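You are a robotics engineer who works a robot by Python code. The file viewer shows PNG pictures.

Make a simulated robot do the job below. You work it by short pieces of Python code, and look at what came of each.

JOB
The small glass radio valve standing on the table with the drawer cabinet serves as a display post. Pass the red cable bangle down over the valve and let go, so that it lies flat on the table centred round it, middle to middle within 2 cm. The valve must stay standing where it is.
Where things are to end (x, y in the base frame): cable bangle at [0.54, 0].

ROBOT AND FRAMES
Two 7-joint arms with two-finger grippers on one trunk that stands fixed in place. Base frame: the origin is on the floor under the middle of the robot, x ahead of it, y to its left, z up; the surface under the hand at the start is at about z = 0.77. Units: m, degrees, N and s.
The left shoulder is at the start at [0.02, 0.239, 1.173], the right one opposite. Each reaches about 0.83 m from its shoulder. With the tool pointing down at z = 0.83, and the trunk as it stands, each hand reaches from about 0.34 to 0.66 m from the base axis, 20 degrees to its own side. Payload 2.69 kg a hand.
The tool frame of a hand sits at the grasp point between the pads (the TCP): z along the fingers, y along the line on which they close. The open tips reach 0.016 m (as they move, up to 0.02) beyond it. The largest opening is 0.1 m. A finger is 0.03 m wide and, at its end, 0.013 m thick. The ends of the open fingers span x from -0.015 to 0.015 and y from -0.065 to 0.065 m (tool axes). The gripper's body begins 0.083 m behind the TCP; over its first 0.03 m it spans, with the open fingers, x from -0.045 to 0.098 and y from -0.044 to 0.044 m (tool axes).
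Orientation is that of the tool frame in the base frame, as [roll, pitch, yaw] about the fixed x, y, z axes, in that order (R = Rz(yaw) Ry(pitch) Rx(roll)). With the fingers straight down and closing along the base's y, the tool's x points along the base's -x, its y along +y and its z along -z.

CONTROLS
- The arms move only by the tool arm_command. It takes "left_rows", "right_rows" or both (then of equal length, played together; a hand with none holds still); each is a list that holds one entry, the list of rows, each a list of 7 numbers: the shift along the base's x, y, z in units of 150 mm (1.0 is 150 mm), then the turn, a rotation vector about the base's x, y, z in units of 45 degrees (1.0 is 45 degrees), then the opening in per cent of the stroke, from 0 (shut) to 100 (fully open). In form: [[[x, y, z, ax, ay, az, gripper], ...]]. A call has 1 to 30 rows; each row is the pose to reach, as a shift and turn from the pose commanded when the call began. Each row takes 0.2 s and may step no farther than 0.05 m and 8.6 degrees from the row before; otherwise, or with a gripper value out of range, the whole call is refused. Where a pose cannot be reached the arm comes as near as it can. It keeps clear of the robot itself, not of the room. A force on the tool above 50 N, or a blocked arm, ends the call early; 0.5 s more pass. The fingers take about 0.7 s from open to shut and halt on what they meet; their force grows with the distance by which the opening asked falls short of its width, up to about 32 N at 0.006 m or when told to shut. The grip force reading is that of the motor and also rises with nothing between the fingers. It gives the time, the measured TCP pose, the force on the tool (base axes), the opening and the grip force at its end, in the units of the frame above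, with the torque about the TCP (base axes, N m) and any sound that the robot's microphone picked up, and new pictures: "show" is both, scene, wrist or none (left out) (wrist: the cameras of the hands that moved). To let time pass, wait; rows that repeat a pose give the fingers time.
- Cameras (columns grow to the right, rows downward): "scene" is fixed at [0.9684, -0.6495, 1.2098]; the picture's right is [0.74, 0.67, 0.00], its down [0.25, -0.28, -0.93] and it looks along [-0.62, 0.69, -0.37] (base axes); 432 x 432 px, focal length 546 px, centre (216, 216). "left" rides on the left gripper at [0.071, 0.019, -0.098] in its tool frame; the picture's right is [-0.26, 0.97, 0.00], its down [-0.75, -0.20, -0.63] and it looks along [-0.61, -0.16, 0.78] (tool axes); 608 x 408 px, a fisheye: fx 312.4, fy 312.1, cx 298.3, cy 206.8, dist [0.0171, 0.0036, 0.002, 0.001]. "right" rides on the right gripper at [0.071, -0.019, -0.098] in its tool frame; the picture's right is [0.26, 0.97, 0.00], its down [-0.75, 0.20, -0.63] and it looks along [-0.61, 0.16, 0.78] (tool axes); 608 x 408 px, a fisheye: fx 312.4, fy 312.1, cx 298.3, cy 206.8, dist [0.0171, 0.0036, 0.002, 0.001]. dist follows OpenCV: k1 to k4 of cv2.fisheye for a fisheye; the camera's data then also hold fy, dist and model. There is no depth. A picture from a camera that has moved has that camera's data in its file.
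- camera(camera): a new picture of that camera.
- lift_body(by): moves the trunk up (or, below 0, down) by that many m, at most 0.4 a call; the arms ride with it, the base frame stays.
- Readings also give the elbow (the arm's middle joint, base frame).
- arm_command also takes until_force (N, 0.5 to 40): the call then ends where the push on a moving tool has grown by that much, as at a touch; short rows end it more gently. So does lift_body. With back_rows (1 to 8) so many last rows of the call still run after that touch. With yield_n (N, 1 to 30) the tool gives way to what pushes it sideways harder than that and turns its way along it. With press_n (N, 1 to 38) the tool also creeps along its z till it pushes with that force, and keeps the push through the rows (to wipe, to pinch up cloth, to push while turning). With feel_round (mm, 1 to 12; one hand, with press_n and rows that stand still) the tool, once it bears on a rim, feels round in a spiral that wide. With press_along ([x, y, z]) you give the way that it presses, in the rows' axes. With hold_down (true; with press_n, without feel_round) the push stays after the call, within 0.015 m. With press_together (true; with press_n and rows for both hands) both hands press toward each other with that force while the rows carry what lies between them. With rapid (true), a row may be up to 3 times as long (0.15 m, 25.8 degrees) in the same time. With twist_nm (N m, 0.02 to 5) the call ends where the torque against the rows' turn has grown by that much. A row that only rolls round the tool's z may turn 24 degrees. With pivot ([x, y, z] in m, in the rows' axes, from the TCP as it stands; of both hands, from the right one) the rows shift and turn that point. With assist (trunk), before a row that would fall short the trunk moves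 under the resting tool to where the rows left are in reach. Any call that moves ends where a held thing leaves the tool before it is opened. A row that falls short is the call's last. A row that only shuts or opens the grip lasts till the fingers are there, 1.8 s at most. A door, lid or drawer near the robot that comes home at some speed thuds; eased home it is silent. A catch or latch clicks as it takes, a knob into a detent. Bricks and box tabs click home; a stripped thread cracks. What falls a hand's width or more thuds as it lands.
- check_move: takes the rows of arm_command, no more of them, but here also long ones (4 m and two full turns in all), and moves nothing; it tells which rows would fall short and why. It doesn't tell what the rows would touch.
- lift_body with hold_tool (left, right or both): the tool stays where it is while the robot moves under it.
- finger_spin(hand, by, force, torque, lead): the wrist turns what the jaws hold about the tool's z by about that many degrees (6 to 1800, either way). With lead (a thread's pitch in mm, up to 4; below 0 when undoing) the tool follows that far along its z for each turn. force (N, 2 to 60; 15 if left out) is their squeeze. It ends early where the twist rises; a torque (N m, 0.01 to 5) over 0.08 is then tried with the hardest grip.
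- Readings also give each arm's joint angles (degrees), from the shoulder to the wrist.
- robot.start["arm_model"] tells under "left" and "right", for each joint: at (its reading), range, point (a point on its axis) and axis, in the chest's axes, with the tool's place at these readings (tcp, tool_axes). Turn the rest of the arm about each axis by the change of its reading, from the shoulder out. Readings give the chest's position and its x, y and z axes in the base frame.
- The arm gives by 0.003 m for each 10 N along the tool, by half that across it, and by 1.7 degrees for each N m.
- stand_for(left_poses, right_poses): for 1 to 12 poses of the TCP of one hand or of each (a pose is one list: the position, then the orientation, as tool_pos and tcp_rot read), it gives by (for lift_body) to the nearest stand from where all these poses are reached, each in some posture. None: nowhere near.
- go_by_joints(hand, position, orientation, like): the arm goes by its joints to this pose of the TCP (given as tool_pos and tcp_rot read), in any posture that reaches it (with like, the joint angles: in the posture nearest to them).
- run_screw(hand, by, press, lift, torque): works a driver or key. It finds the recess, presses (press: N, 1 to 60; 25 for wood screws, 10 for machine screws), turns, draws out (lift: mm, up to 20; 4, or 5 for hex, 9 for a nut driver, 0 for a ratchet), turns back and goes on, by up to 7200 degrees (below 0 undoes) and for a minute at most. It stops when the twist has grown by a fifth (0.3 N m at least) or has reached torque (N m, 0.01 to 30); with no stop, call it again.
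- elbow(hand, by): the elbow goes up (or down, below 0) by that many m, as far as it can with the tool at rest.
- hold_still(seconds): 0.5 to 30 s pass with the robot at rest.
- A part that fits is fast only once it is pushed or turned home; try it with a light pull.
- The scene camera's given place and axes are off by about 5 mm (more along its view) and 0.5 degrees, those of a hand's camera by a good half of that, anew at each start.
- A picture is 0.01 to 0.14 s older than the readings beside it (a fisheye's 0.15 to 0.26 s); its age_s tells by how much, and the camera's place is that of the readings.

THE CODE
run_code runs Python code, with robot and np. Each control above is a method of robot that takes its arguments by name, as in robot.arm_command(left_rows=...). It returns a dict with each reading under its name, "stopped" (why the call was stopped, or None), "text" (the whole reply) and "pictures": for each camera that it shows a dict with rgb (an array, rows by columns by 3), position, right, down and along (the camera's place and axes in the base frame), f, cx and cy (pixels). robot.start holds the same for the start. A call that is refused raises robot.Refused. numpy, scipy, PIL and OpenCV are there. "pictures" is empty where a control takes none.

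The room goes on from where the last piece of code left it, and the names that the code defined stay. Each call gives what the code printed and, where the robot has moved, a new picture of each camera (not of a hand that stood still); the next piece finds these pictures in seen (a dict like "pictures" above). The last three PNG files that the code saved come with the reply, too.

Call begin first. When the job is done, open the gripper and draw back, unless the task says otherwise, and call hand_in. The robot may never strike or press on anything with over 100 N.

Request:
begin()

```text
The code runs in /workdir/runs/start0.
t: 0.0
left_tool_pos: [0.4109, 0.1323, 1.0409]
left_tcp_rot: [-180.0, -0.1, 179.9]
left_contact_force: [-0.3, -0.3, -0.4]
left_wrist_torque: [0.01, 0.01, 0.0]
left_finger_gap: 0.1
left_grip_force: 0.1
left_joint angles: [154.6, -1.8, 18.5, 112.9, -9.9, -41.9, 24.8]
left_elbow: [0.1826, 0.217, 1.4487]
right_tool_pos: [0.3854, -0.1924, 1.0584]
right_tcp_rot: [-179.9, 0.0, -179.9]
right_contact_force: [0.6, 0.2, -0.1]
right_wrist_torque: [-0.02, 0.0, -0.02]
right_finger_gap: 0.0997
right_grip_force: 0.1
right_joint angles: [162.3, -1.5, 8.0, 120.4, -1.8, -41.0, 9.5]
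right_elbow: [0.1476, -0.2279, 1.4688]
trunk travel left (down, up): [-0.4, 0.29]
chest position: [0.0203, 0.0005, 1.1729]
chest axes: [[0.9999, -0.0004, -0.0172], [0.0004, 1.0, 0.0], [0.0172, 0.0, 0.9999]]
at 0 s; pictures: scene, right, left
```

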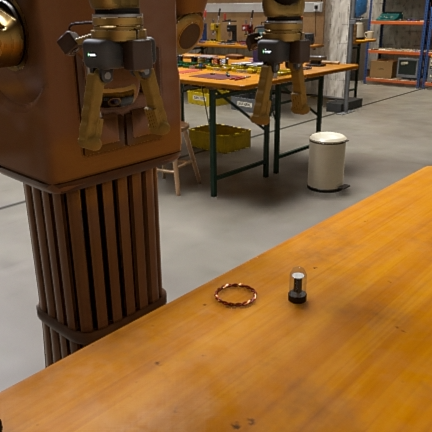

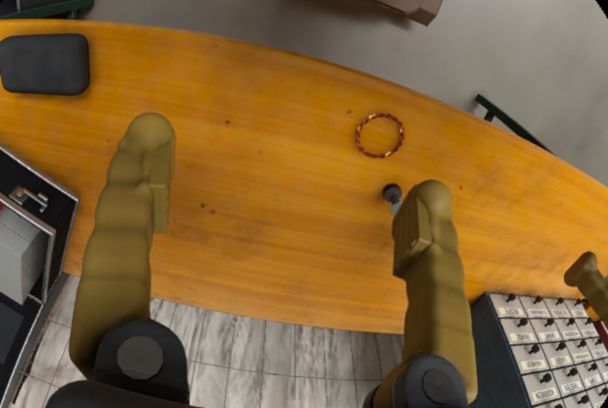

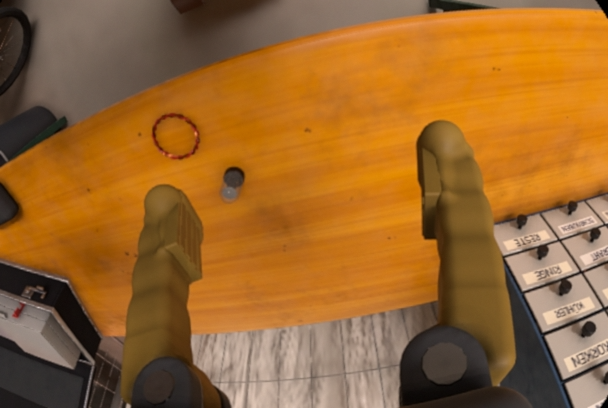

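```python
from PIL import Image
import cv2
print(robot.start.keys())
for k,p in robot.start['pictures'].items():
    print(k,{a:(b if a!='rgb' else b.shape) for a,b in p.items()})
def crop(p,box,s,name):
    im=Image.fromarray(p['rgb']).crop(box); im=im.resize((im.width*s,im.height*s),Image.BICUBIC); im.save(name)
P0=robot.start['pictures']
crop(P0['scene'],(200,250,330,320),7,'a.png')
crop(P0['left'],(130,100,270,220),6,'b.png')
crop(P0['right'],(330,100,470,220),6,'c.png')
```

```text
dict_keys(['stopped', 'text', 't', 'left_tool_pos', 'left_tcp_rot', 'left_contact_force', 'left_wrist_torque', 'left_finger_gap', 'left_grip_force', 'left_joint angles', 'left_elbow', 'right_tool_pos', 'right_tcp_rot', 'right_contact_force', 'right_wrist_torque', 'right_finger_gap', 'right_grip_force', 'right_joint angles', 'right_elbow', 'trunk travel left (down, up)', 'chest position', 'chest axes', 'pictures', 'arm_model'])
scene {'position': array([ 0.9684, -0.6495,  1.2098]), 'right': array([0.7442, 0.668 , 0.    ]), 'down': array([ 0.2496, -0.2781, -0.9276]), 'along': array([-0.6196,  0.6903, -0.3737]), 'f': 546.3, 'cx': 216.0, 'cy': 216.0, 'age_s': 0.02, 'rgb': (432, 432, 3)}
right {'position': array([ 0.314 , -0.2105,  1.1566]), 'right': array([-0.2568,  0.9664, -0.0027]), 'down': array([0.7511, 0.2013, 0.6288]), 'along': array([ 0.6082,  0.1594, -0.7776]), 'f': 312.4, 'cx': 298.3, 'cy': 206.8, 'fy': 312.1, 'dist': array([0.0171, 0.0036, 0.002 , 0.001 ]), 'model': 'fisheye', 'age_s': 0.171, 'rgb': (408, 608, 3)}
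left {'position': array([0.3391, 0.1504, 1.1389]), 'right': array([0.2587, 0.966 , 0.0013]), 'down': array([ 0.7514, -0.2021,  0.6281]), 'along': array([ 0.607 , -0.1616, -0.7781]), 'f': 312.4, 'cx': 298.3, 'cy': 206.8, 'fy': 312.1, 'dist': array([0.0171, 0.0036, 0.002 , 0.001 ]), 'model': 'fisheye', 'age_s': 0.227, 'rgb': (408, 608, 3)}
at 0 s; pictures: a.png, b.png, c.png
```

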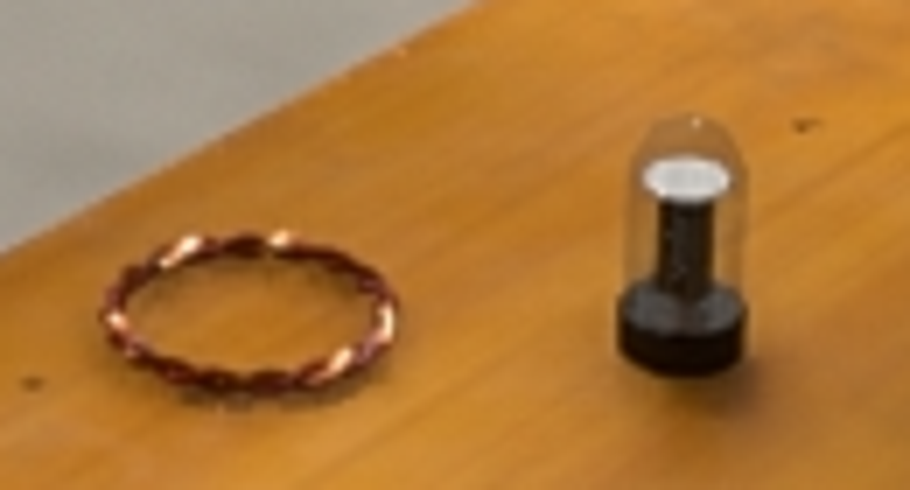

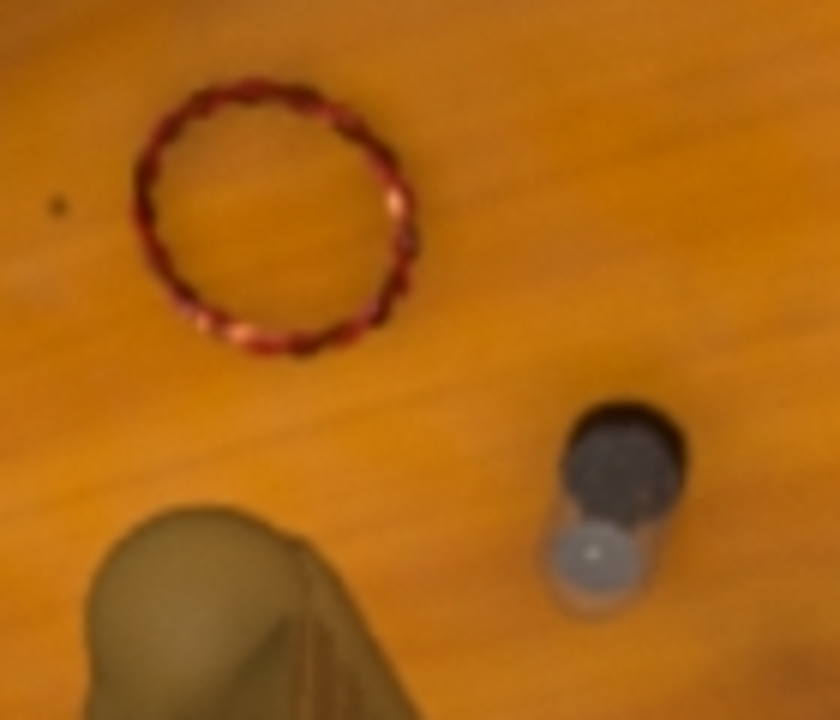

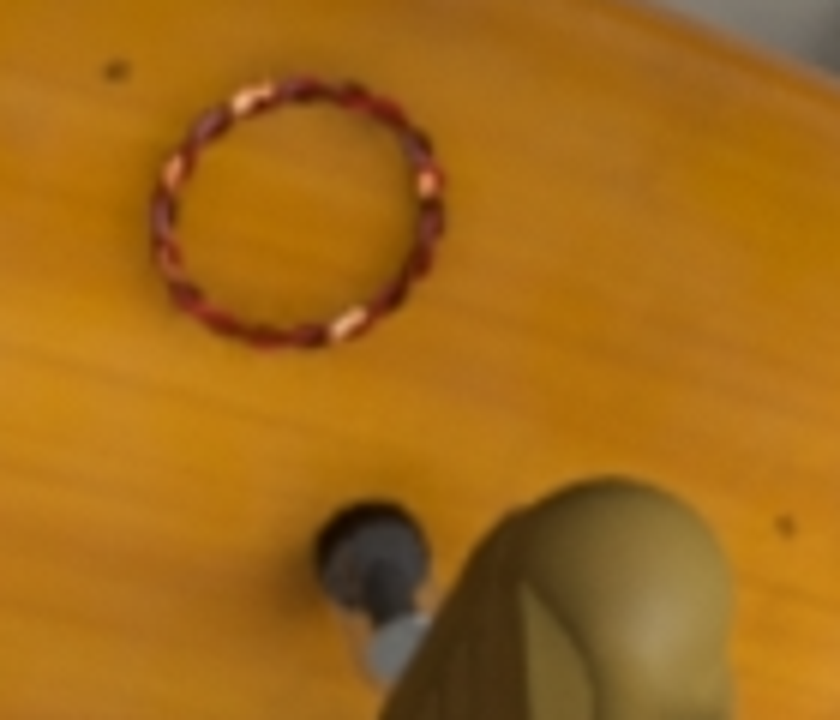

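```python
def ray(p,u,v):
    if p.get('model')=='fisheye':
        K=np.array([[p['f'],0,p['cx']],[0,p['fy'],p['cy']],[0,0,1]])
        x,y=cv2.fisheye.undistortPoints(np.array([[[u,v]]],float),K,np.array(p['dist'],float))[0,0]
    else:
        x,y=(u-p['cx'])/p['f'],(v-p['cy'])/p['f']
    d=x*np.array(p['right'])+y*np.array(p['down'])+np.array(p['along'])
    return np.array(p['position']),d/np.linalg.norm(d)
def proj(p,X):
    X=np.atleast_2d(X)-p['position']
    c=np.stack([X@p['right'],X@p['down'],X@p['along']],1)
    if p.get('model')=='fisheye':
        r=np.hypot(c[:,0],c[:,1]); th=np.arctan2(r,c[:,2]); k=p['dist']
        td=th*(1+k[0]*th**2+k[1]*th**4+k[2]*th**6+k[3]*th**8)
        return np.stack([p['cx']+p['f']*td*c[:,0]/r,p['cy']+p['fy']*td*c[:,1]/r],1)
    return np.stack([p['cx']+p['f']*c[:,0]/c[:,2],p['cy']+p['f']*c[:,1]/c[:,2]],1)
def onz(p,u,v,z):
    o,d=ray(p,u,v); return o+d*(z-o[2])/d[2]
def tri(rs):
    A=np.zeros((3,3));b=np.zeros(3)
    for o,d in rs:
        M=np.eye(3)-np.outer(d,d);A+=M;b+=M@o
    X=np.linalg.solve(A,b)
    return X,[np.linalg.norm(np.cross(X-o,d)) for o,d in rs]
S=lambda u,v:ray(P0['scene'],200+u/7-.5,250+v/7-.5)
L=lambda u,v:ray(P0['left'],130+u/6-.5,100+v/6-.5)
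R=lambda u,v:ray(P0['right'],330+u/6-.5,100+v/6-.5)
print('ring',tri([S(250,312),L(277,217),R(298,213)]),tri([L(277,217),R(298,213)]))
print('spot',tri([S(32,382),L(57,207),R(117,70)]))
print('spot2',tri([S(803,125),R(785,525)]))
print('valve disc',tri([S(686,178),L(597,560),R(405,650)]))
print('valve base top',tri([S(682,310),L(622,470),R(375,565)]))
for u,v in [(143,200),(410,240),(260,88),(295,347)]:
    o,d=L(u,v); print(o+d*(0.773-o[2])/d[2])
```

```text
ring (array([ 0.46876448, -0.05411096,  0.76184357]), [np.float64(0.005591382067361024), np.float64(0.005318915681442857), np.float64(0.0024445635560929393)]) (array([ 0.46417133, -0.05541853,  0.76874043]), [np.float64(5.085672806802659e-05), np.float64(5.085672806800369e-05)])
spot (array([ 0.4483257 , -0.10739135,  0.75982554]), [np.float64(0.006563657014788964), np.float64(0.006305215178394073), np.float64(0.002813698754654083)])
spot2 (array([0.51252951, 0.12576352, 0.75591504]), [np.float64(0.0016315003760315346), np.float64(0.0016315003760314908)])
valve disc (array([0.55290287, 0.00117788, 0.80533971]), [np.float64(0.0031881951455661386), np.float64(0.003897848776274932), np.float64(0.0031985276432389582)])
valve base top (array([0.55258159, 0.00178253, 0.7705794 ]), [np.float64(0.003754998389921864), np.float64(0.004477597860397771), np.float64(0.002921674029002414)])
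[ 0.44809296 -0.08272567  0.773     ]
[ 0.47798222 -0.02526971  0.773     ]
[ 0.43298735 -0.04275307  0.773     ]
[ 0.49482953 -0.06445787  0.773     ]
at 0 s; pictures: none, as the robot has not moved
```

```python
from scipy.spatial.transform import Rotation as Rot
last=robot.start
cmd={'right':np.array(last['right_tool_pos'],float)}
def show(r,h='right'):
    print({k:r[k] for k in r if k.startswith(h) and ('elbow' not in k)}, 'stopped',r['stopped'], 't',r['t'])
def mv(target,g,h='right',step=0.03,rot=(0,0,0),hold=1,show_='none',**kw):
    global last
    d=np.array(target)-np.array(last[h+'_tool_pos'])
    n=max(1,int(np.ceil(np.linalg.norm(d)/step)),int(np.ceil(np.linalg.norm(rot)/6)))
    rows=[list(d*(i+1)/n/0.15)+list(np.array(rot)*(i+1)/n/45)+[g] for i in range(n)]
    rows+= [rows[-1]]*hold
    rows=[[float(x) for x in r] for r in rows]
    if show_!='none': kw['show']=show_
    last=robot.arm_command(**{h+'_rows':[rows]},**kw)
    show(last,h)
    return last
r=mv([0.44,-0.055,0.90],100,show_='both')
P1=r['pictures']
```

```text
{'right_tool_pos': [0.4375, -0.0544, 0.9022], 'right_tcp_rot': [-179.9, -0.1, 180.0], 'right_contact_force': [0.3, 0.4, -0.1], 'right_wrist_torque': [-0.06, 0.0, 0.03], 'right_finger_gap': 0.0997, 'right_grip_force': 0.1, 'right_joint angles': [128.8, -9.1, 25.0, 100.0, -27.7, -31.8, 46.8], "right joints allow a turn about the tool's z of": [40.0, -240.0]} stopped None t 3.6
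at 4 s; pictures: scene, right
```

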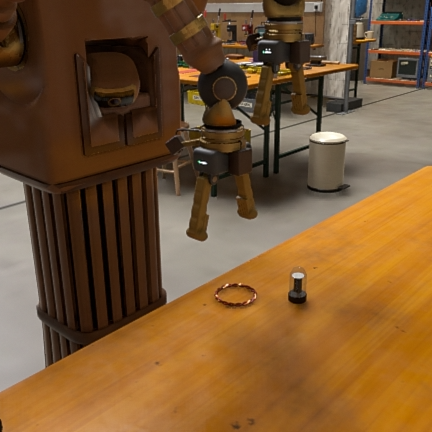

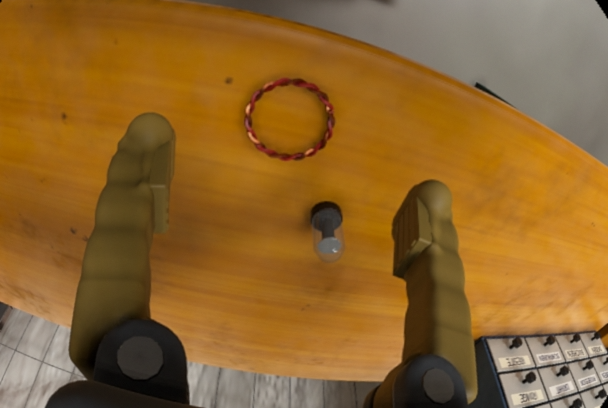

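```python
P1=seen
crop(P1['right'],(220,60,380,280),5,'a.png')
crop(P1['scene'],(170,150,290,260),7,'b.png')
def ringmask(p,box):
    im=p['rgb'].astype(float); 
    m=np.zeros(im.shape[:2],bool)
    sub=im[box[1]:box[3],box[0]:box[2]]
    ratio=sub[...,1]/(sub[...,0]+1)
    m[box[1]:box[3],box[0]:box[2]]=(ratio<0.45)&(sub[...,0]>50)
    return m
from scipy.optimize import least_squares
def fitring(p,box,z):
    m=ringmask(p,box); v,u=np.nonzero(m)
    X=np.array([onz(p,a,b,z) for a,b in zip(u,v)])
    f=lambda q:np.hypot(X[:,0]-q[0],X[:,1]-q[1])-q[2]
    s=least_squares(f,[X[:,0].mean(),X[:,1].mean(),0.03],loss='soft_l1',f_scale=0.002)
    return s.x.round(4),np.percentile(f(s.x),[2,50,98]).round(4),len(u)
for z in (0.76,0.765,0.77,0.775):
    print(z,fitring(P1['right'],(235,70,345,170),z),fitring(P0['right'],(350,105,410,165),z),fitring(P0['left'],(145,105,205,165),z),fitring(P0['scene'],(210,278,262,312),z),sep='\n   ')
```

```text
0.76
   (array([ 0.4684, -0.0544,  0.0342]), array([-0.0029,  0.    ,  0.0029]), 1151)
   (array([ 0.469 , -0.0505,  0.0331]), array([-0.0026,  0.    ,  0.0025]), 232)
   (array([ 0.4681, -0.0618,  0.0333]), array([-0.0031,  0.    ,  0.0026]), 426)
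   (array([ 0.4738, -0.0511,  0.0314]), array([-0.0044, -0.0001,  0.0033]), 119)
0.765
   (array([ 0.4663, -0.0548,  0.0335]), array([-0.0028,  0.    ,  0.0029]), 1151)
   (array([ 0.467 , -0.0525,  0.0327]), array([-0.0026,  0.    ,  0.0025]), 232)
   (array([ 0.4664, -0.059 ,  0.0328]), array([-0.0031,  0.    ,  0.0026]), 426)
   (array([ 0.4793, -0.0578,  0.0311]), array([-0.0043, -0.0001,  0.0032]), 119)
0.77
   (array([ 0.4642, -0.0553,  0.0328]), array([-0.0027,  0.    ,  0.0028]), 1151)
   (array([ 0.4651, -0.0545,  0.0323]), array([-0.0026,  0.    ,  0.0025]), 232)
   (array([ 0.4647, -0.0562,  0.0324]), array([-0.0031,  0.    ,  0.0026]), 426)
   (array([ 0.4848, -0.0644,  0.0307]), array([-0.0043, -0.0001,  0.0032]), 119)
0.775
   (array([ 0.4621, -0.0557,  0.0321]), array([-0.0027,  0.    ,  0.0027]), 1151)
   (array([ 0.4631, -0.0565,  0.0319]), array([-0.0025,  0.    ,  0.0024]), 232)
   (array([ 0.463 , -0.0534,  0.0319]), array([-0.003 ,  0.    ,  0.0025]), 426)
   (array([ 0.4903, -0.0711,  0.0304]), array([-0.0042, -0.0001,  0.0032]), 119)
at 4 s; pictures: a.png, b.png
```

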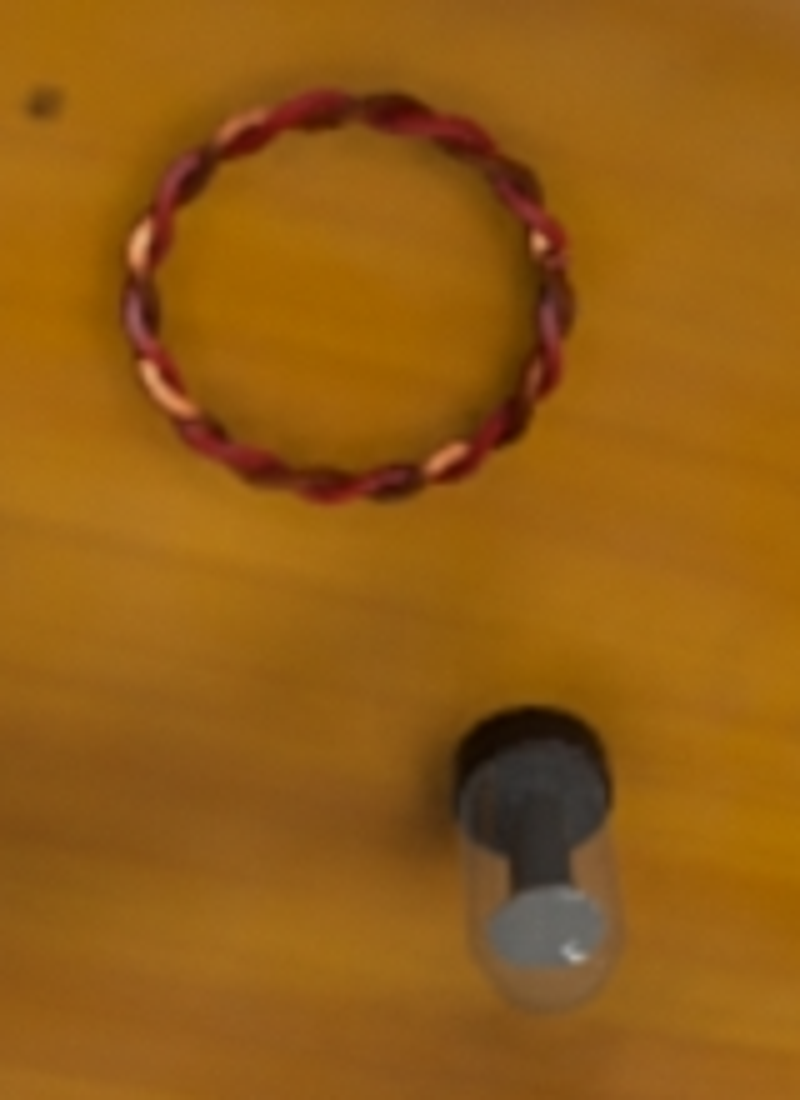

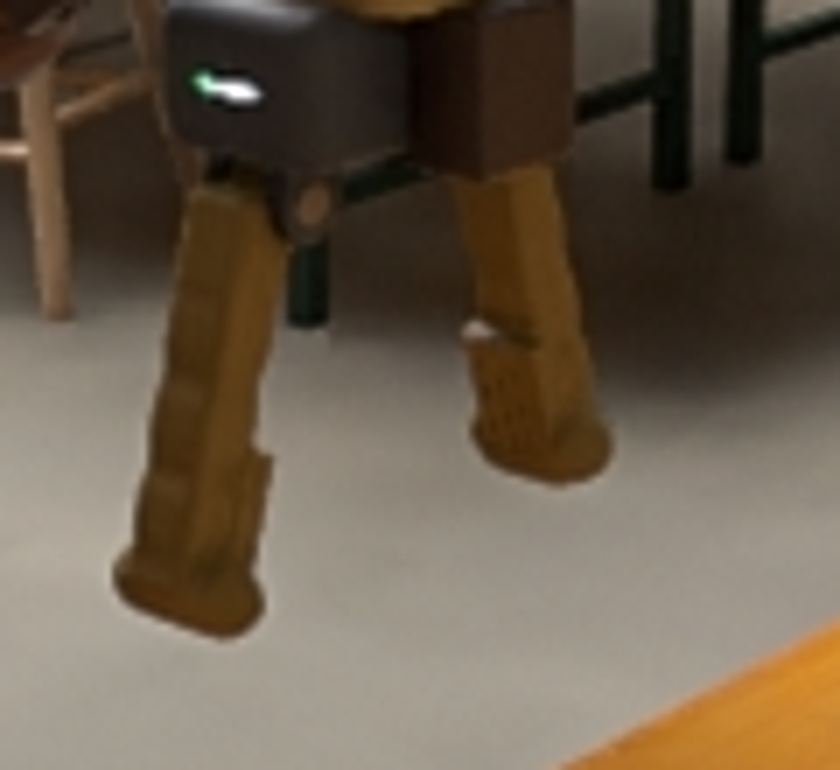

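```python
r=robot.hold_still(seconds=0.5); show(r); last=r
r=mv([0.4645,-0.0555,0.815],90,step=0.02,hold=3)
```

```text
{'right_tool_pos': [0.4374, -0.0544, 0.902], 'right_tcp_rot': [-179.9, -0.1, 180.0], 'right_contact_force': [0.6, 0.5, -1.0], 'right_mean force': [-0.09, -0.18, -0.29], 'right_wrist_torque': [0.0, 0.03, 0.03], 'right_finger_gap': 0.0997, 'right_grip_force': 0.1, 'right_joint angles': [128.8, -9.2, 24.9, 100.1, -27.7, -31.8, 46.8]} stopped None t 4.2
{'right_tool_pos': [0.4637, -0.0557, 0.8116], 'right_tcp_rot': [-179.9, -0.3, 179.8], 'right_contact_force': [0.5, 0.1, -0.2], 'right_mean force': [0.7, 0.0, -0.46], 'right_wrist_torque': [0.0, -0.03, -0.03], 'right_finger_gap': 0.09, 'right_grip_force': 0.0, 'right_joint angles': [113.7, -12.4, 19.5, 87.7, -28.8, -28.5, 44.9], "right joints allow a turn about the tool's z of": [50.0, -240.0]} stopped None t 5.8
at 6 s; pictures: scene, right
```

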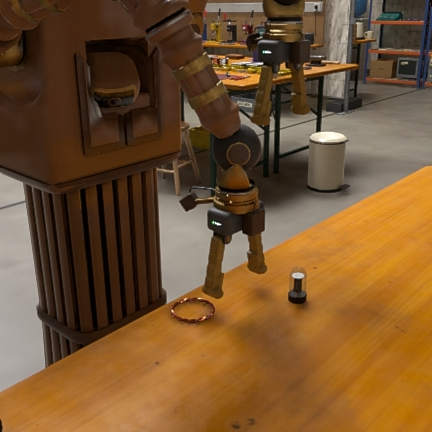

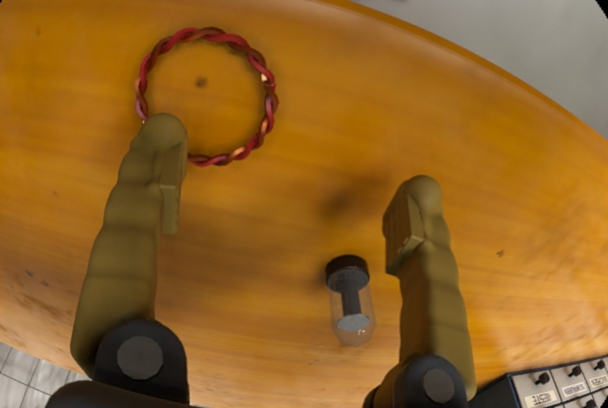

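```python
print(last['text'])
P2=seen
for z in (0.765,0.77,0.775): print(z,fitring(P2['right'],(130,20,290,175),z),fitring(P2['scene'],(165,292,220,328),z))
r=robot.hold_still(seconds=2); last=r; show(r)
P3={'right':robot.camera(camera='right')['pictures']['right'],'scene':robot.camera(camera='scene')['pictures']['scene']}
for z in (0.765,0.77,0.775): print(z,fitring(P3['right'],(130,20,290,175),z))
crop(P3['scene'],(160,220,330,340),6,'a.png')
```

```text
t: 5.8
left_tool_pos: [0.4109, 0.1332, 1.0397]
left_tcp_rot: [-180.0, -0.1, 179.9]
left_contact_force: [-0.9, 0.1, 0.7]
left_mean force: [0.0, 0.36, 0.05]
left_wrist_torque: [0.03, 0.05, -0.05]
left_finger_gap: 0.1
left_grip_force: 0.1
left_joint angles: [154.5, -1.8, 18.4, 113.0, -9.9, -41.8, 24.8]
left_elbow: [0.1826, 0.217, 1.4487]
right_tool_pos: [0.4637, -0.0557, 0.8116]
right_tcp_rot: [-179.9, -0.3, 179.8]
right_contact_force: [0.5, 0.1, -0.2]
right_mean force: [0.7, 0.0, -0.46]
right_wrist_torque: [0.0, -0.03, -0.03]
right_finger_gap: 0.09
right_grip_force: 0.0
right_joint angles: [113.7, -12.4, 19.5, 87.7, -28.8, -28.5, 44.9]
right_elbow: [0.3202, -0.1601, 1.2734]
right joints allow a turn about the tool's z of: [50.0, -240.0]
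trunk travel left (down, up): [-0.4, 0.29]
chest position: [0.0204, 0.0005, 1.1729]
chest axes: [[0.9998, 0.0, -0.0173], [0.0, 1.0, 0.0], [0.0173, 0.0, 0.9998]]
0.765 (array([ 0.4545, -0.1074,  0.0349]), array([-0.0032,  0.    ,  0.003 ]), 3050) (array([ 0.4606, -0.1368,  0.0314]), array([-0.0037,  0.0001,  0.0036]), 141)
0.77 (array([ 0.4524, -0.1063,  0.0338]), array([-0.0031,  0.    ,  0.0029]), 3050) (array([ 0.4663, -0.1425,  0.031 ]), array([-0.0037,  0.0001,  0.0036]), 141)
0.775 (array([ 0.4504, -0.1051,  0.0326]), array([-0.003 ,  0.    ,  0.0028]), 3050) (array([ 0.472 , -0.1483,  0.0307]), array([-0.0036,  0.0001,  0.0035]), 141)
{'right_tool_pos': [0.4636, -0.0557, 0.8117], 'right_tcp_rot': [-179.9, -0.3, 179.8], 'right_contact_force': [-0.2, 0.2, 0.1], 'right_mean force': [-0.04, -0.09, 0.03], 'right_wrist_torque': [0.04, 0.02, -0.01], 'right_finger_gap': 0.09, 'right_grip_force': 0.1, 'right_joint angles': [113.7, -12.4, 19.5, 87.7, -28.8, -28.4, 44.9]} stopped None t 7.8
0.765 (array([ 0.4456, -0.1401,  0.0342]), array([-0.0033,  0.0001,  0.0027]), 1143)
0.77 (array([ 0.4439, -0.1378,  0.033 ]), array([-0.0032,  0.0001,  0.0026]), 1143)
0.775 (array([ 0.4421, -0.1356,  0.0319]), array([-0.0031,  0.0001,  0.0026]), 1143)
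at 8 s; pictures: scene, a.png
```

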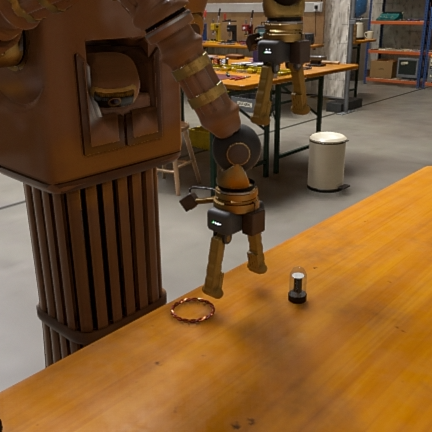

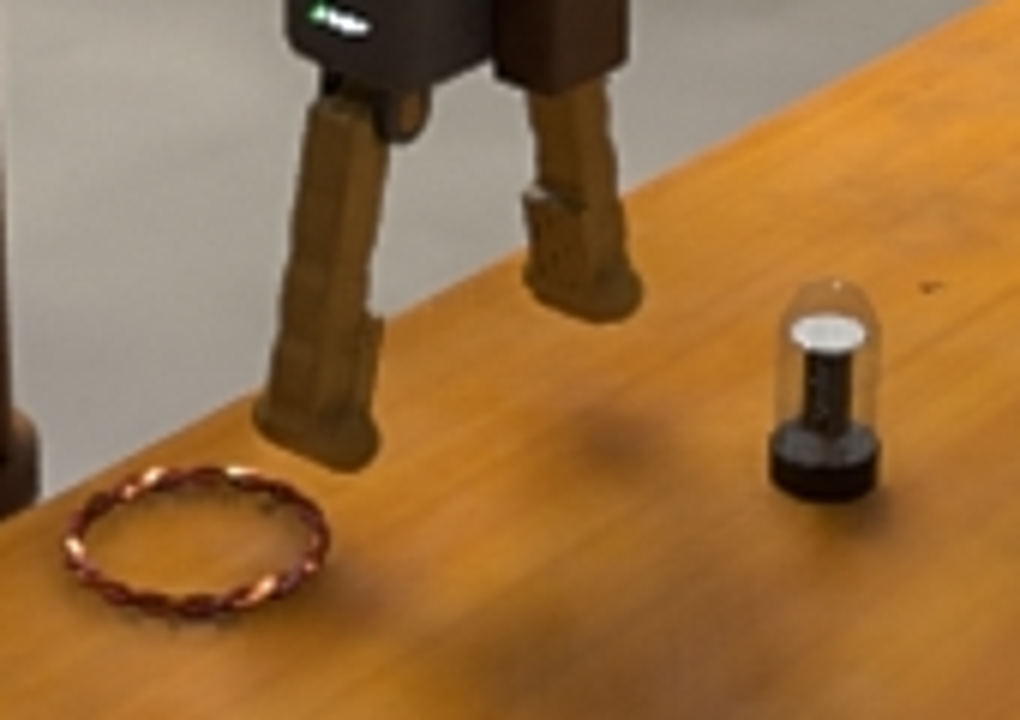

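```python
r=mv([0.4637,-0.0557,0.86],100,step=0.02,hold=0)
r=mv([0.435,-0.137,0.86],100,step=0.02,hold=3)
r=robot.hold_still(seconds=1); last=r; show(r)
p=robot.camera(camera='right')['pictures']['right']; P4={'right':p}
c=proj(p,[0.444,-0.137,0.77])[0].astype(int); print(c)
for z in (0.765,0.77,0.775): print(z,fitring(p,(c[0]-75,max(0,c[1]-70),c[0]+75,c[1]+70),z))
```

```text
{'right_tool_pos': [0.4654, -0.0558, 0.8607], 'right_tcp_rot': [-179.9, -0.4, 179.9], 'right_contact_force': [0.2, 0.0, -0.1], 'right_wrist_torque': [0.0, -0.02, 0.04], 'right_finger_gap': 0.1002, 'right_grip_force': 0.1, 'right_joint angles': [120.3, -9.8, 22.7, 91.2, -28.8, -32.5, 44.9], "right joints allow a turn about the tool's z of": [50.0, -240.0]} stopped None t 9.0
{'right_tool_pos': [0.4346, -0.1377, 0.8613], 'right_tcp_rot': [-179.9, -0.4, 179.8], 'right_contact_force': [-0.2, 0.3, 0.5], 'right_mean force': [-0.35, -0.24, 0.0], 'right_wrist_torque': [0.0, 0.02, -0.03], 'right_finger_gap': 0.1002, 'right_grip_force': 0.0, 'right_joint angles': [125.2, -2.5, 16.2, 105.4, -31.8, -23.2, 41.2], "right joints allow a turn about the tool's z of": [110.0, -240.0]} stopped None t 10.6
{'right_tool_pos': [0.4347, -0.1375, 0.8613], 'right_tcp_rot': [-179.9, -0.4, 179.8], 'right_contact_force': [-0.5, 0.0, 0.3], 'right_mean force': [0.0, -0.19, -0.15], 'right_wrist_torque': [0.01, 0.02, 0.02], 'right_finger_gap': 0.1002, 'right_grip_force': 0.0, 'right_joint angles': [125.2, -2.5, 16.2, 105.4, -31.7, -23.3, 41.2]} stopped None t 11.6
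[296 122]
0.765 (array([ 0.4466, -0.1352,  0.0337]), array([-0.003,  0.   ,  0.003]), 1577)
0.77 (array([ 0.4445, -0.1357,  0.0328]), array([-0.0029,  0.    ,  0.003 ]), 1577)
0.775 (array([ 0.4424, -0.1363,  0.032 ]), array([-0.0029,  0.    ,  0.0029]), 1577)
at 12 s; pictures: scene, right
```

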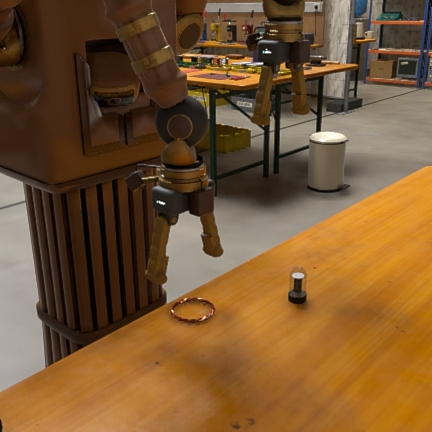

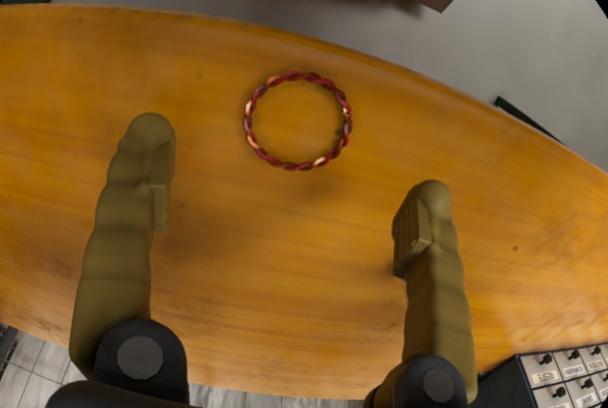

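```python
r=mv([0.4445,-0.136,0.815],92,step=0.01,hold=3)
r=robot.hold_still(seconds=1); last=r; show(r)
p=robot.camera(camera='right')['pictures']['right']
c=proj(p,[0.444,-0.137,0.77])[0].astype(int); print(c)
for z in (0.765,0.77,0.775): print(z,fitring(p,(c[0]-90,max(0,c[1]-85),c[0]+90,c[1]+85),z))
```

```text
{'right_tool_pos': [0.4436, -0.1356, 0.8132], 'right_tcp_rot': [-179.8, -0.1, -179.9], 'right_contact_force': [0.2, 0.0, -0.1], 'right_mean force': [0.37, -0.03, -0.48], 'right_wrist_torque': [0.02, -0.02, 0.0], 'right_finger_gap': 0.0918, 'right_grip_force': 0.2, 'right_joint angles': [117.6, -4.4, 14.3, 100.0, -33.4, -20.3, 42.0], "right joints allow a turn about the tool's z of": [120.0, -240.0]} stopped None t 13.3
{'right_tool_pos': [0.4438, -0.1359, 0.8133], 'right_tcp_rot': [-179.8, -0.1, -179.9], 'right_contact_force': [0.7, 0.0, 0.0], 'right_mean force': [0.13, 0.04, 0.03], 'right_wrist_torque': [-0.02, 0.04, -0.01], 'right_finger_gap': 0.0918, 'right_grip_force': 0.1, 'right_joint angles': [117.7, -4.4, 14.3, 100.0, -33.4, -20.3, 42.0]} stopped None t 14.3
[298 141]
0.765 (array([ 0.448 , -0.1348,  0.0344]), array([-0.0032,  0.    ,  0.0033]), 2937)
0.77 (array([ 0.4455, -0.1355,  0.0332]), array([-0.0031,  0.    ,  0.0032]), 2937)
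0.775 (array([ 0.443 , -0.1362,  0.0321]), array([-0.003 ,  0.    ,  0.0031]), 2937)
at 14 s; pictures: scene, right
```

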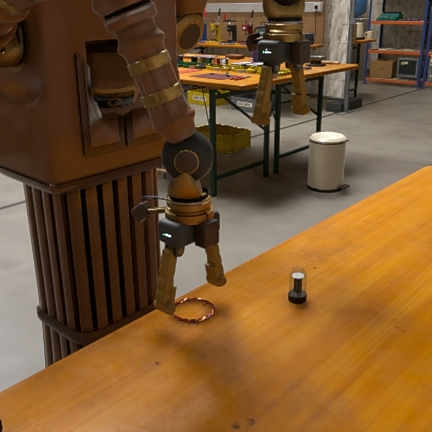

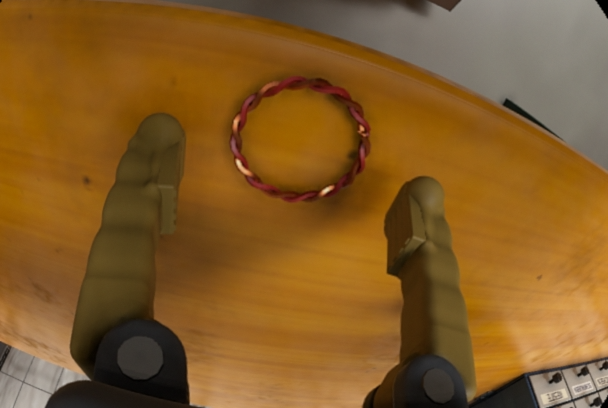

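```python
r=mv([0.4440,-0.136,0.795],86,step=0.005,hold=2,until_force=3)
if not r['stopped']:
    r=mv([0.4440,-0.136,0.778],86,step=0.001,hold=0,until_force=2.5)
print(r['text'])
```

```text
{'right_tool_pos': [0.4457, -0.1368, 0.7959], 'right_tcp_rot': [-179.8, -0.2, 180.0], 'right_contact_force': [-1.0, -0.5, 0.3], 'right_mean force': [-0.03, -0.12, -0.44], 'right_wrist_torque': [0.05, 0.0, -0.01], 'right_finger_gap': 0.0861, 'right_grip_force': 0.1, 'right_joint angles': [114.6, -5.1, 13.4, 98.0, -33.4, -19.2, 42.0], "right joints allow a turn about the tool's z of": [130.0, -240.0]} stopped None t 15.7
{'right_tool_pos': [0.4432, -0.1365, 0.7875], 'right_tcp_rot': [-179.9, -0.2, -179.9], 'right_contact_force': [0.2, -0.2, 0.4], 'right_wrist_torque': [-0.02, 0.01, 0.0], 'right_finger_gap': 0.0861, 'right_grip_force': 0.1, 'right_joint angles': [113.5, -5.3, 13.0, 97.4, -33.4, -18.5, 41.9], "right joints allow a turn about the tool's z of": [130.0, -240.0]} stopped stopped in row 10 (right hand): the force on the tool changed by as much as was asked; the commanded pose now lies on the row's line, as far along as the tool got t 18.2
t: 18.2
left_tool_pos: [0.4099, 0.1332, 1.0394]
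left_tcp_rot: [-180.0, -0.1, 179.9]
left_contact_force: [-0.1, -0.4, -0.1]
left_wrist_torque: [0.01, 0.01, 0.01]
left_finger_gap: 0.1
left_grip_force: 0.1
left_joint angles: [154.6, -1.7, 18.3, 113.2, -10.0, -41.7, 24.7]
left_elbow: [0.1831, 0.2212, 1.4521]
right_tool_pos: [0.4432, -0.1365, 0.7875]
right_tcp_rot: [-179.9, -0.2, -179.9]
right_contact_force: [0.2, -0.2, 0.4]
right_wrist_torque: [-0.02, 0.01, 0.0]
right_finger_gap: 0.0861
right_grip_force: 0.1
right_joint angles: [113.5, -5.3, 13.0, 97.4, -33.4, -18.5, 41.9]
right_elbow: [0.3238, -0.2019, 1.2766]
right joints allow a turn about the tool's z of: [130.0, -240.0]
trunk travel left (down, up): [-0.399, 0.291]
chest position: [0.0192, 0.0007, 1.1723]
chest axes: [[0.9999, 0.0, -0.0173], [0.0, 1.0, 0.0], [0.0173, 0.0, 0.9999]]
stopped in row 10 (right hand): the force on the tool changed by as much as was asked; the commanded pose now lies on the row's line, as far along as the tool got
at 18 s; pictures: scene, right
```

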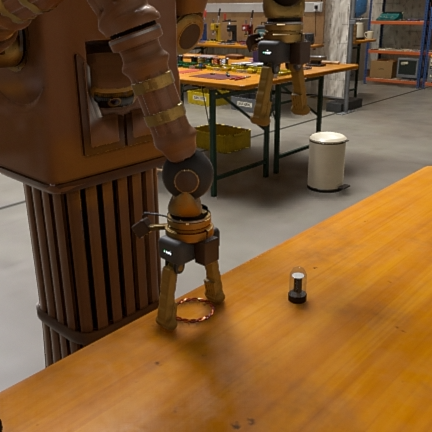

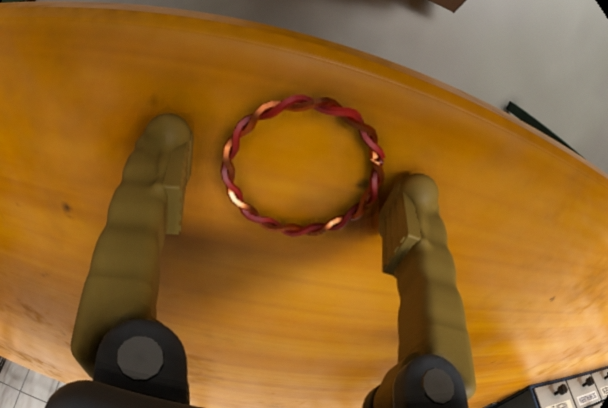

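```python
rows=[[0,0,0.0005/0.15,0,0,0,g] for g in (86,82,78,74,74)]
last=robot.arm_command(right_rows=[rows]); show(last)
rows=[[0,0,0,0,0,0,g] for g in (70,70,70)]
last=robot.arm_command(right_rows=[rows]); show(last)
rows=[[0,0,0,0,0,0,g] for g in (66,66,66,66)]
last=robot.arm_command(right_rows=[rows]); show(last)
```

```text
{'right_tool_pos': [0.4444, -0.1358, 0.7896], 'right_tcp_rot': [-179.9, -0.3, 179.9], 'right_contact_force': [-0.3, -0.9, 0.5], 'right_mean force': [0.13, 0.78, 0.9], 'right_wrist_torque': [0.01, 0.0, 0.01], 'right_finger_gap': 0.074, 'right_grip_force': 0.1, 'right_joint angles': [113.6, -5.2, 13.2, 97.4, -33.2, -18.9, 41.9], "right joints allow a turn about the tool's z of": [130.0, -240.0]} stopped None t 19.4
{'right_tool_pos': [0.4447, -0.1362, 0.7899], 'right_tcp_rot': [179.7, 0.0, 179.8], 'right_contact_force': [-0.1, -0.8, 1.4], 'right_mean force': [0.03, -0.05, 1.17], 'right_wrist_torque': [0.02, -0.03, 0.01], 'right_finger_gap': 0.0702, 'right_grip_force': 0.1, 'right_joint angles': [113.7, -5.0, 13.1, 97.7, -33.3, -18.2, 41.9], "right joints allow a turn about the tool's z of": [130.0, -240.0]} stopped None t 20.4
{'right_tool_pos': [0.4436, -0.1363, 0.7902], 'right_tcp_rot': [179.8, 0.3, 179.7], 'right_contact_force': [-0.8, -1.3, 6.1], 'right_mean force': [-0.02, -1.18, 4.41], 'right_wrist_torque': [0.18, 0.0, -0.02], 'right_finger_gap': 0.0668, 'right_grip_force': 2.9, 'right_joint angles': [114.1, -5.4, 12.9, 98.0, -33.2, -17.8, 42.2], "right joints allow a turn about the tool's z of": [130.0, -240.0]} stopped None t 21.4
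at 21 s; pictures: scene, right
```

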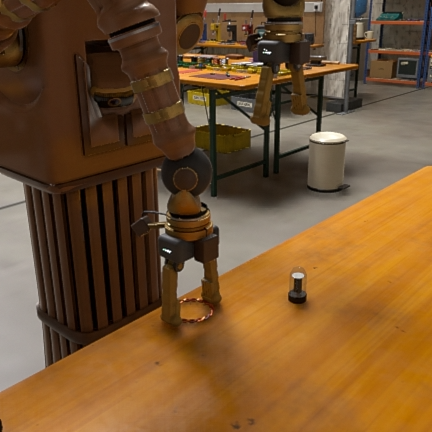

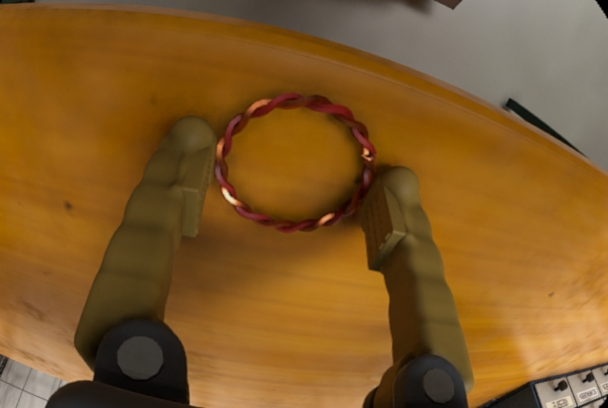

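```python
G=62.7
rows=[[0,0,0.0005/0.15,0,0,0,G] for g in range(4)]
last=robot.arm_command(right_rows=[rows]); show(last)
crop(robot.camera(camera='right')['pictures']['right'],(160,80,440,280),4,'a.png')
t=np.array(last['right_tool_pos'])+[0,0,0.015]
r=mv(t,G,step=0.003,hold=3)
r=robot.hold_still(seconds=0.6); last=r; show(r)
crop(robot.camera(camera='right')['pictures']['right'],(160,80,440,280),4,'b.png')
crop(robot.camera(camera='scene')['pictures']['scene'],(140,250,240,340),8,'c.png')
```

```text
{'right_tool_pos': [0.4432, -0.135, 0.7963], 'right_tcp_rot': [178.9, 0.1, -179.9], 'right_contact_force': [-0.5, 0.0, 0.1], 'right_mean force': [-1.65, -3.23, 17.48], 'right_wrist_torque': [0.05, -0.03, -0.02], 'right_finger_gap': 0.0633, 'right_grip_force': 0.1, 'right_joint angles': [114.7, -4.2, 13.6, 98.8, -33.3, -17.8, 41.2], "right joints allow a turn about the tool's z of": [130.0, -240.0]} stopped stopped in row 4 (right hand): the held thing left the tool; the commanded pose is now the measured one t 22.9
{'right_tool_pos': [0.4434, -0.1364, 0.8117], 'right_tcp_rot': [179.2, 0.2, -179.9], 'right_contact_force': [0.6, 0.8, 0.3], 'right_mean force': [-0.39, -0.89, 0.38], 'right_wrist_torque': [0.02, 0.04, 0.01], 'right_finger_gap': 0.0633, 'right_grip_force': 0.0, 'right_joint angles': [117.1, -4.0, 14.2, 100.2, -32.9, -19.0, 41.1], "right joints allow a turn about the tool's z of": [130.0, -240.0]} stopped None t 24.8
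{'right_tool_pos': [0.4434, -0.1364, 0.8115], 'right_tcp_rot': [179.2, 0.1, -179.9], 'right_contact_force': [-0.1, 0.2, -0.3], 'right_mean force': [0.16, 0.05, -0.17], 'right_wrist_torque': [0.0, -0.01, -0.02], 'right_finger_gap': 0.0633, 'right_grip_force': 0.0, 'right_joint angles': [117.1, -4.0, 14.2, 100.1, -32.9, -19.0, 41.1]} stopped None t 25.4
at 25 s; pictures: scene, right, a.png, b.png, c.png
```

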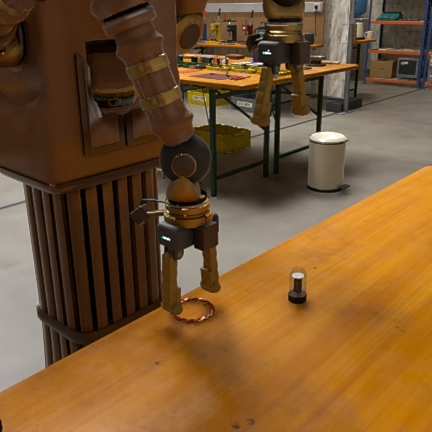

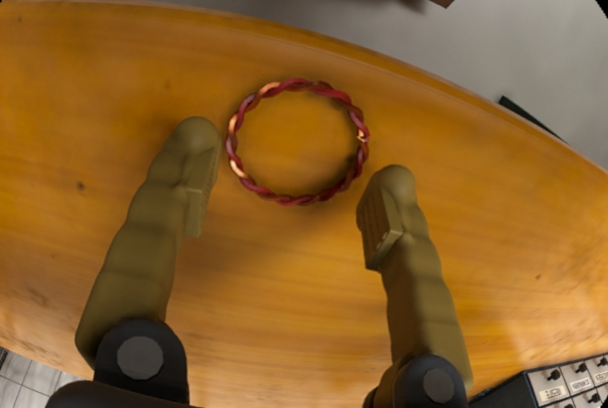

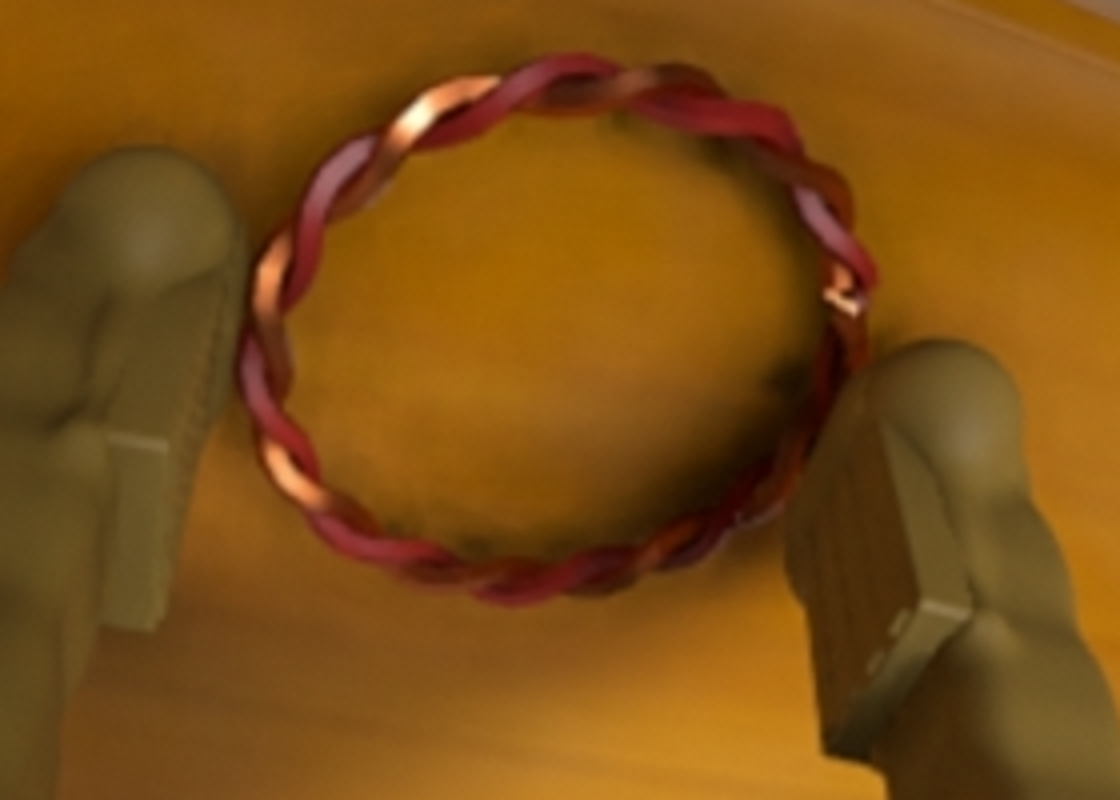

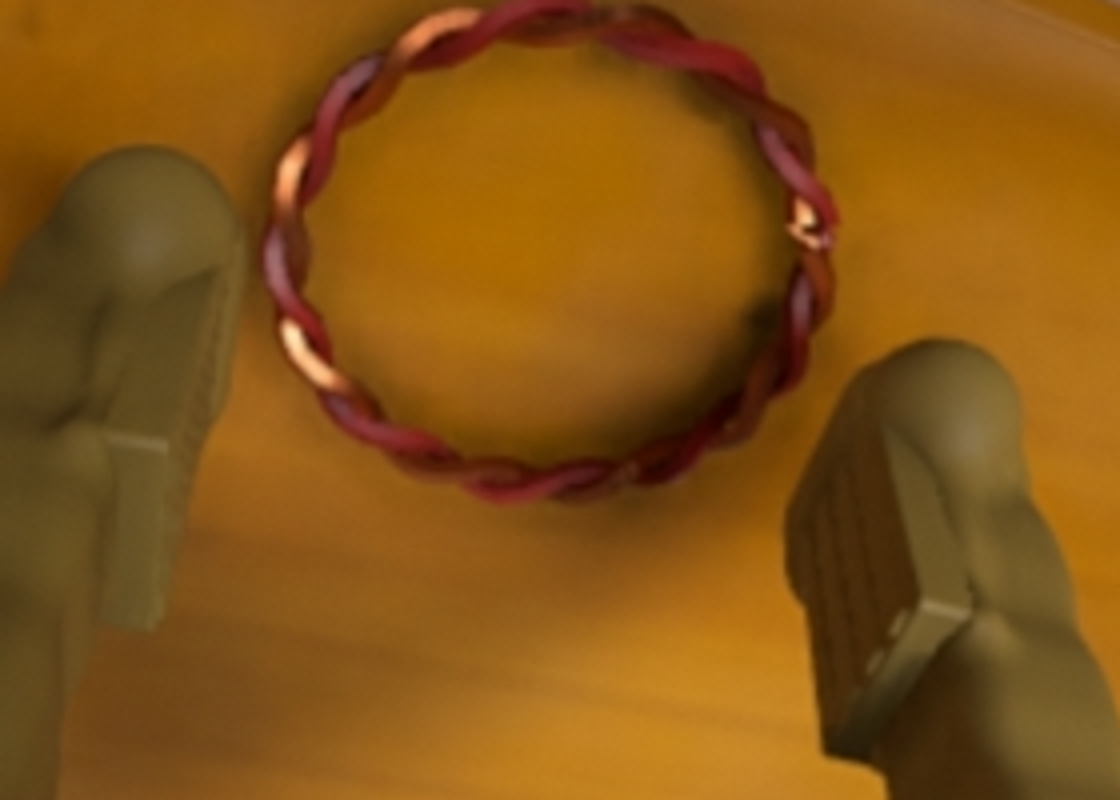

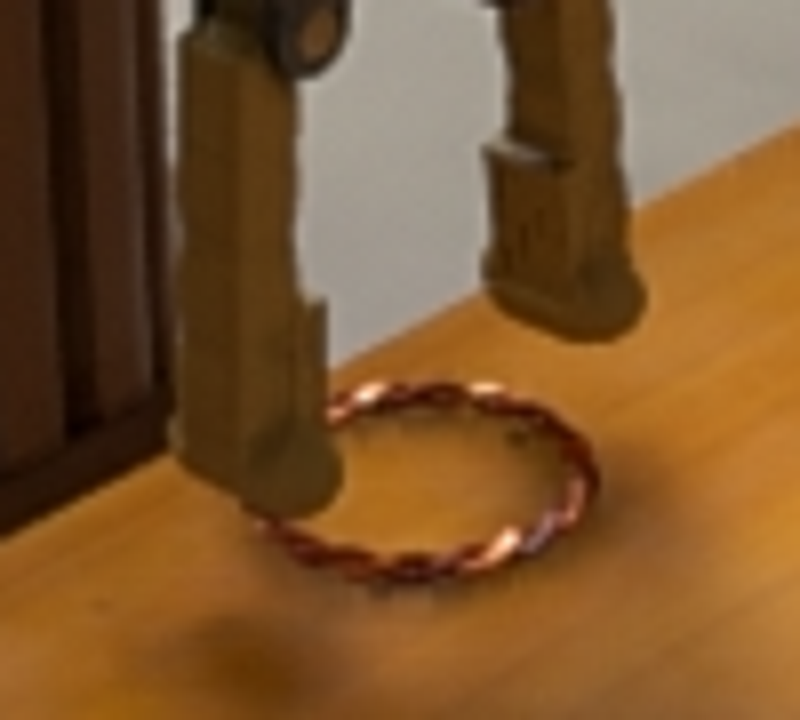

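```python
r=mv([0.46,-0.16,0.93],62.7,step=0.025,rot=(0,0,-48),hold=2)
r=mv([0.52,-0.22,1.02],62.7,step=0.03,hold=3)
ims=[];ims2=[]
for g in (63,30,6):
    last=robot.arm_command(right_rows=[[[0,0,0,0,0,0,g]]*5]); show(last)
    s=robot.camera(camera='scene')['pictures']['scene']; c=proj(s,last['right_tool_pos'])[0].astype(int)
    ims.append(Image.fromarray(s['rgb']).crop((c[0]-50,c[1]-85,c[0]+50,c[1]+30)).resize((500,575),Image.BICUBIC))
    p=robot.camera(camera='right')['pictures']['right']
W=Image.new('RGB',(1500,575))
for i,im in enumerate(ims): W.paste(im,(500*i,0))
W.save('a.png')
crop(p,(200,100,380,280),6,'b.png')
```

```text
{'right_tool_pos': [0.4606, -0.1597, 0.9287], 'right_tcp_rot': [179.2, 0.0, 132.0], 'right_contact_force': [-0.7, 0.7, -0.6], 'right_mean force': [-0.12, 0.04, 0.36], 'right_wrist_torque': [0.0, -0.03, -0.02], 'right_finger_gap': 0.0633, 'right_grip_force': 0.1, 'right_joint angles': [135.2, -3.3, 11.0, 104.5, -10.4, -29.7, 67.1], "right joints allow a turn about the tool's z of": [80.0, -280.0]} stopped None t 27.7
{'right_tool_pos': [0.5206, -0.22, 1.0202], 'right_tcp_rot': [179.1, -0.1, 132.1], 'right_contact_force': [0.4, 0.7, 0.3], 'right_mean force': [0.4, -0.43, 0.3], 'right_wrist_torque': [0.0, 0.05, 0.04], 'right_finger_gap': 0.0633, 'right_grip_force': 0.1, 'right_joint angles': [139.4, 5.6, 9.0, 89.9, -12.7, -49.4, 59.3], "right joints allow a turn about the tool's z of": [130.0, -260.0]} stopped None t 29.3
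{'right_tool_pos': [0.5207, -0.2198, 1.02], 'right_tcp_rot': [179.1, -0.1, 132.1], 'right_contact_force': [-0.5, -0.1, -0.2], 'right_mean force': [0.07, -0.11, 0.06], 'right_wrist_torque': [0.02, 0.0, -0.02], 'right_finger_gap': 0.0633, 'right_grip_force': 0.0, 'right_joint angles': [139.4, 5.5, 9.0, 89.9, -12.7, -49.4, 59.3], "right joints allow a turn about the tool's z of": [130.0, -260.0]} stopped None t 30.4
{'right_tool_pos': [0.5204, -0.2201, 1.0201], 'right_tcp_rot': [179.2, 0.3, 132.1], 'right_contact_force': [0.1, -0.3, -0.2], 'right_mean force': [0.14, -0.12, -0.19], 'right_wrist_torque': [-0.02, 0.0, 0.01], 'right_finger_gap': 0.0298, 'right_grip_force': 0.0, 'right_joint angles': [139.5, 5.3, 8.9, 90.0, -12.7, -49.2, 59.4], "right joints allow a turn about the tool's z of": [130.0, -260.0]} stopped None t 32.0
{'right_tool_pos': [0.5202, -0.2199, 1.0203], 'right_tcp_rot': [179.3, 0.3, 132.1], 'right_contact_force': [0.5, -0.3, 0.1], 'right_mean force': [-0.19, 0.08, -0.3], 'right_wrist_torque': [0.02, -0.02, -0.03], 'right_finger_gap': 0.0059, 'right_grip_force': 0.1, 'right_joint angles': [139.5, 5.3, 8.9, 90.0, -12.7, -49.3, 59.4], "right joints allow a turn about the tool's z of": [130.0, -260.0]} stopped None t 33.4
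at 33 s; pictures: scene, right, a.png, b.png
```

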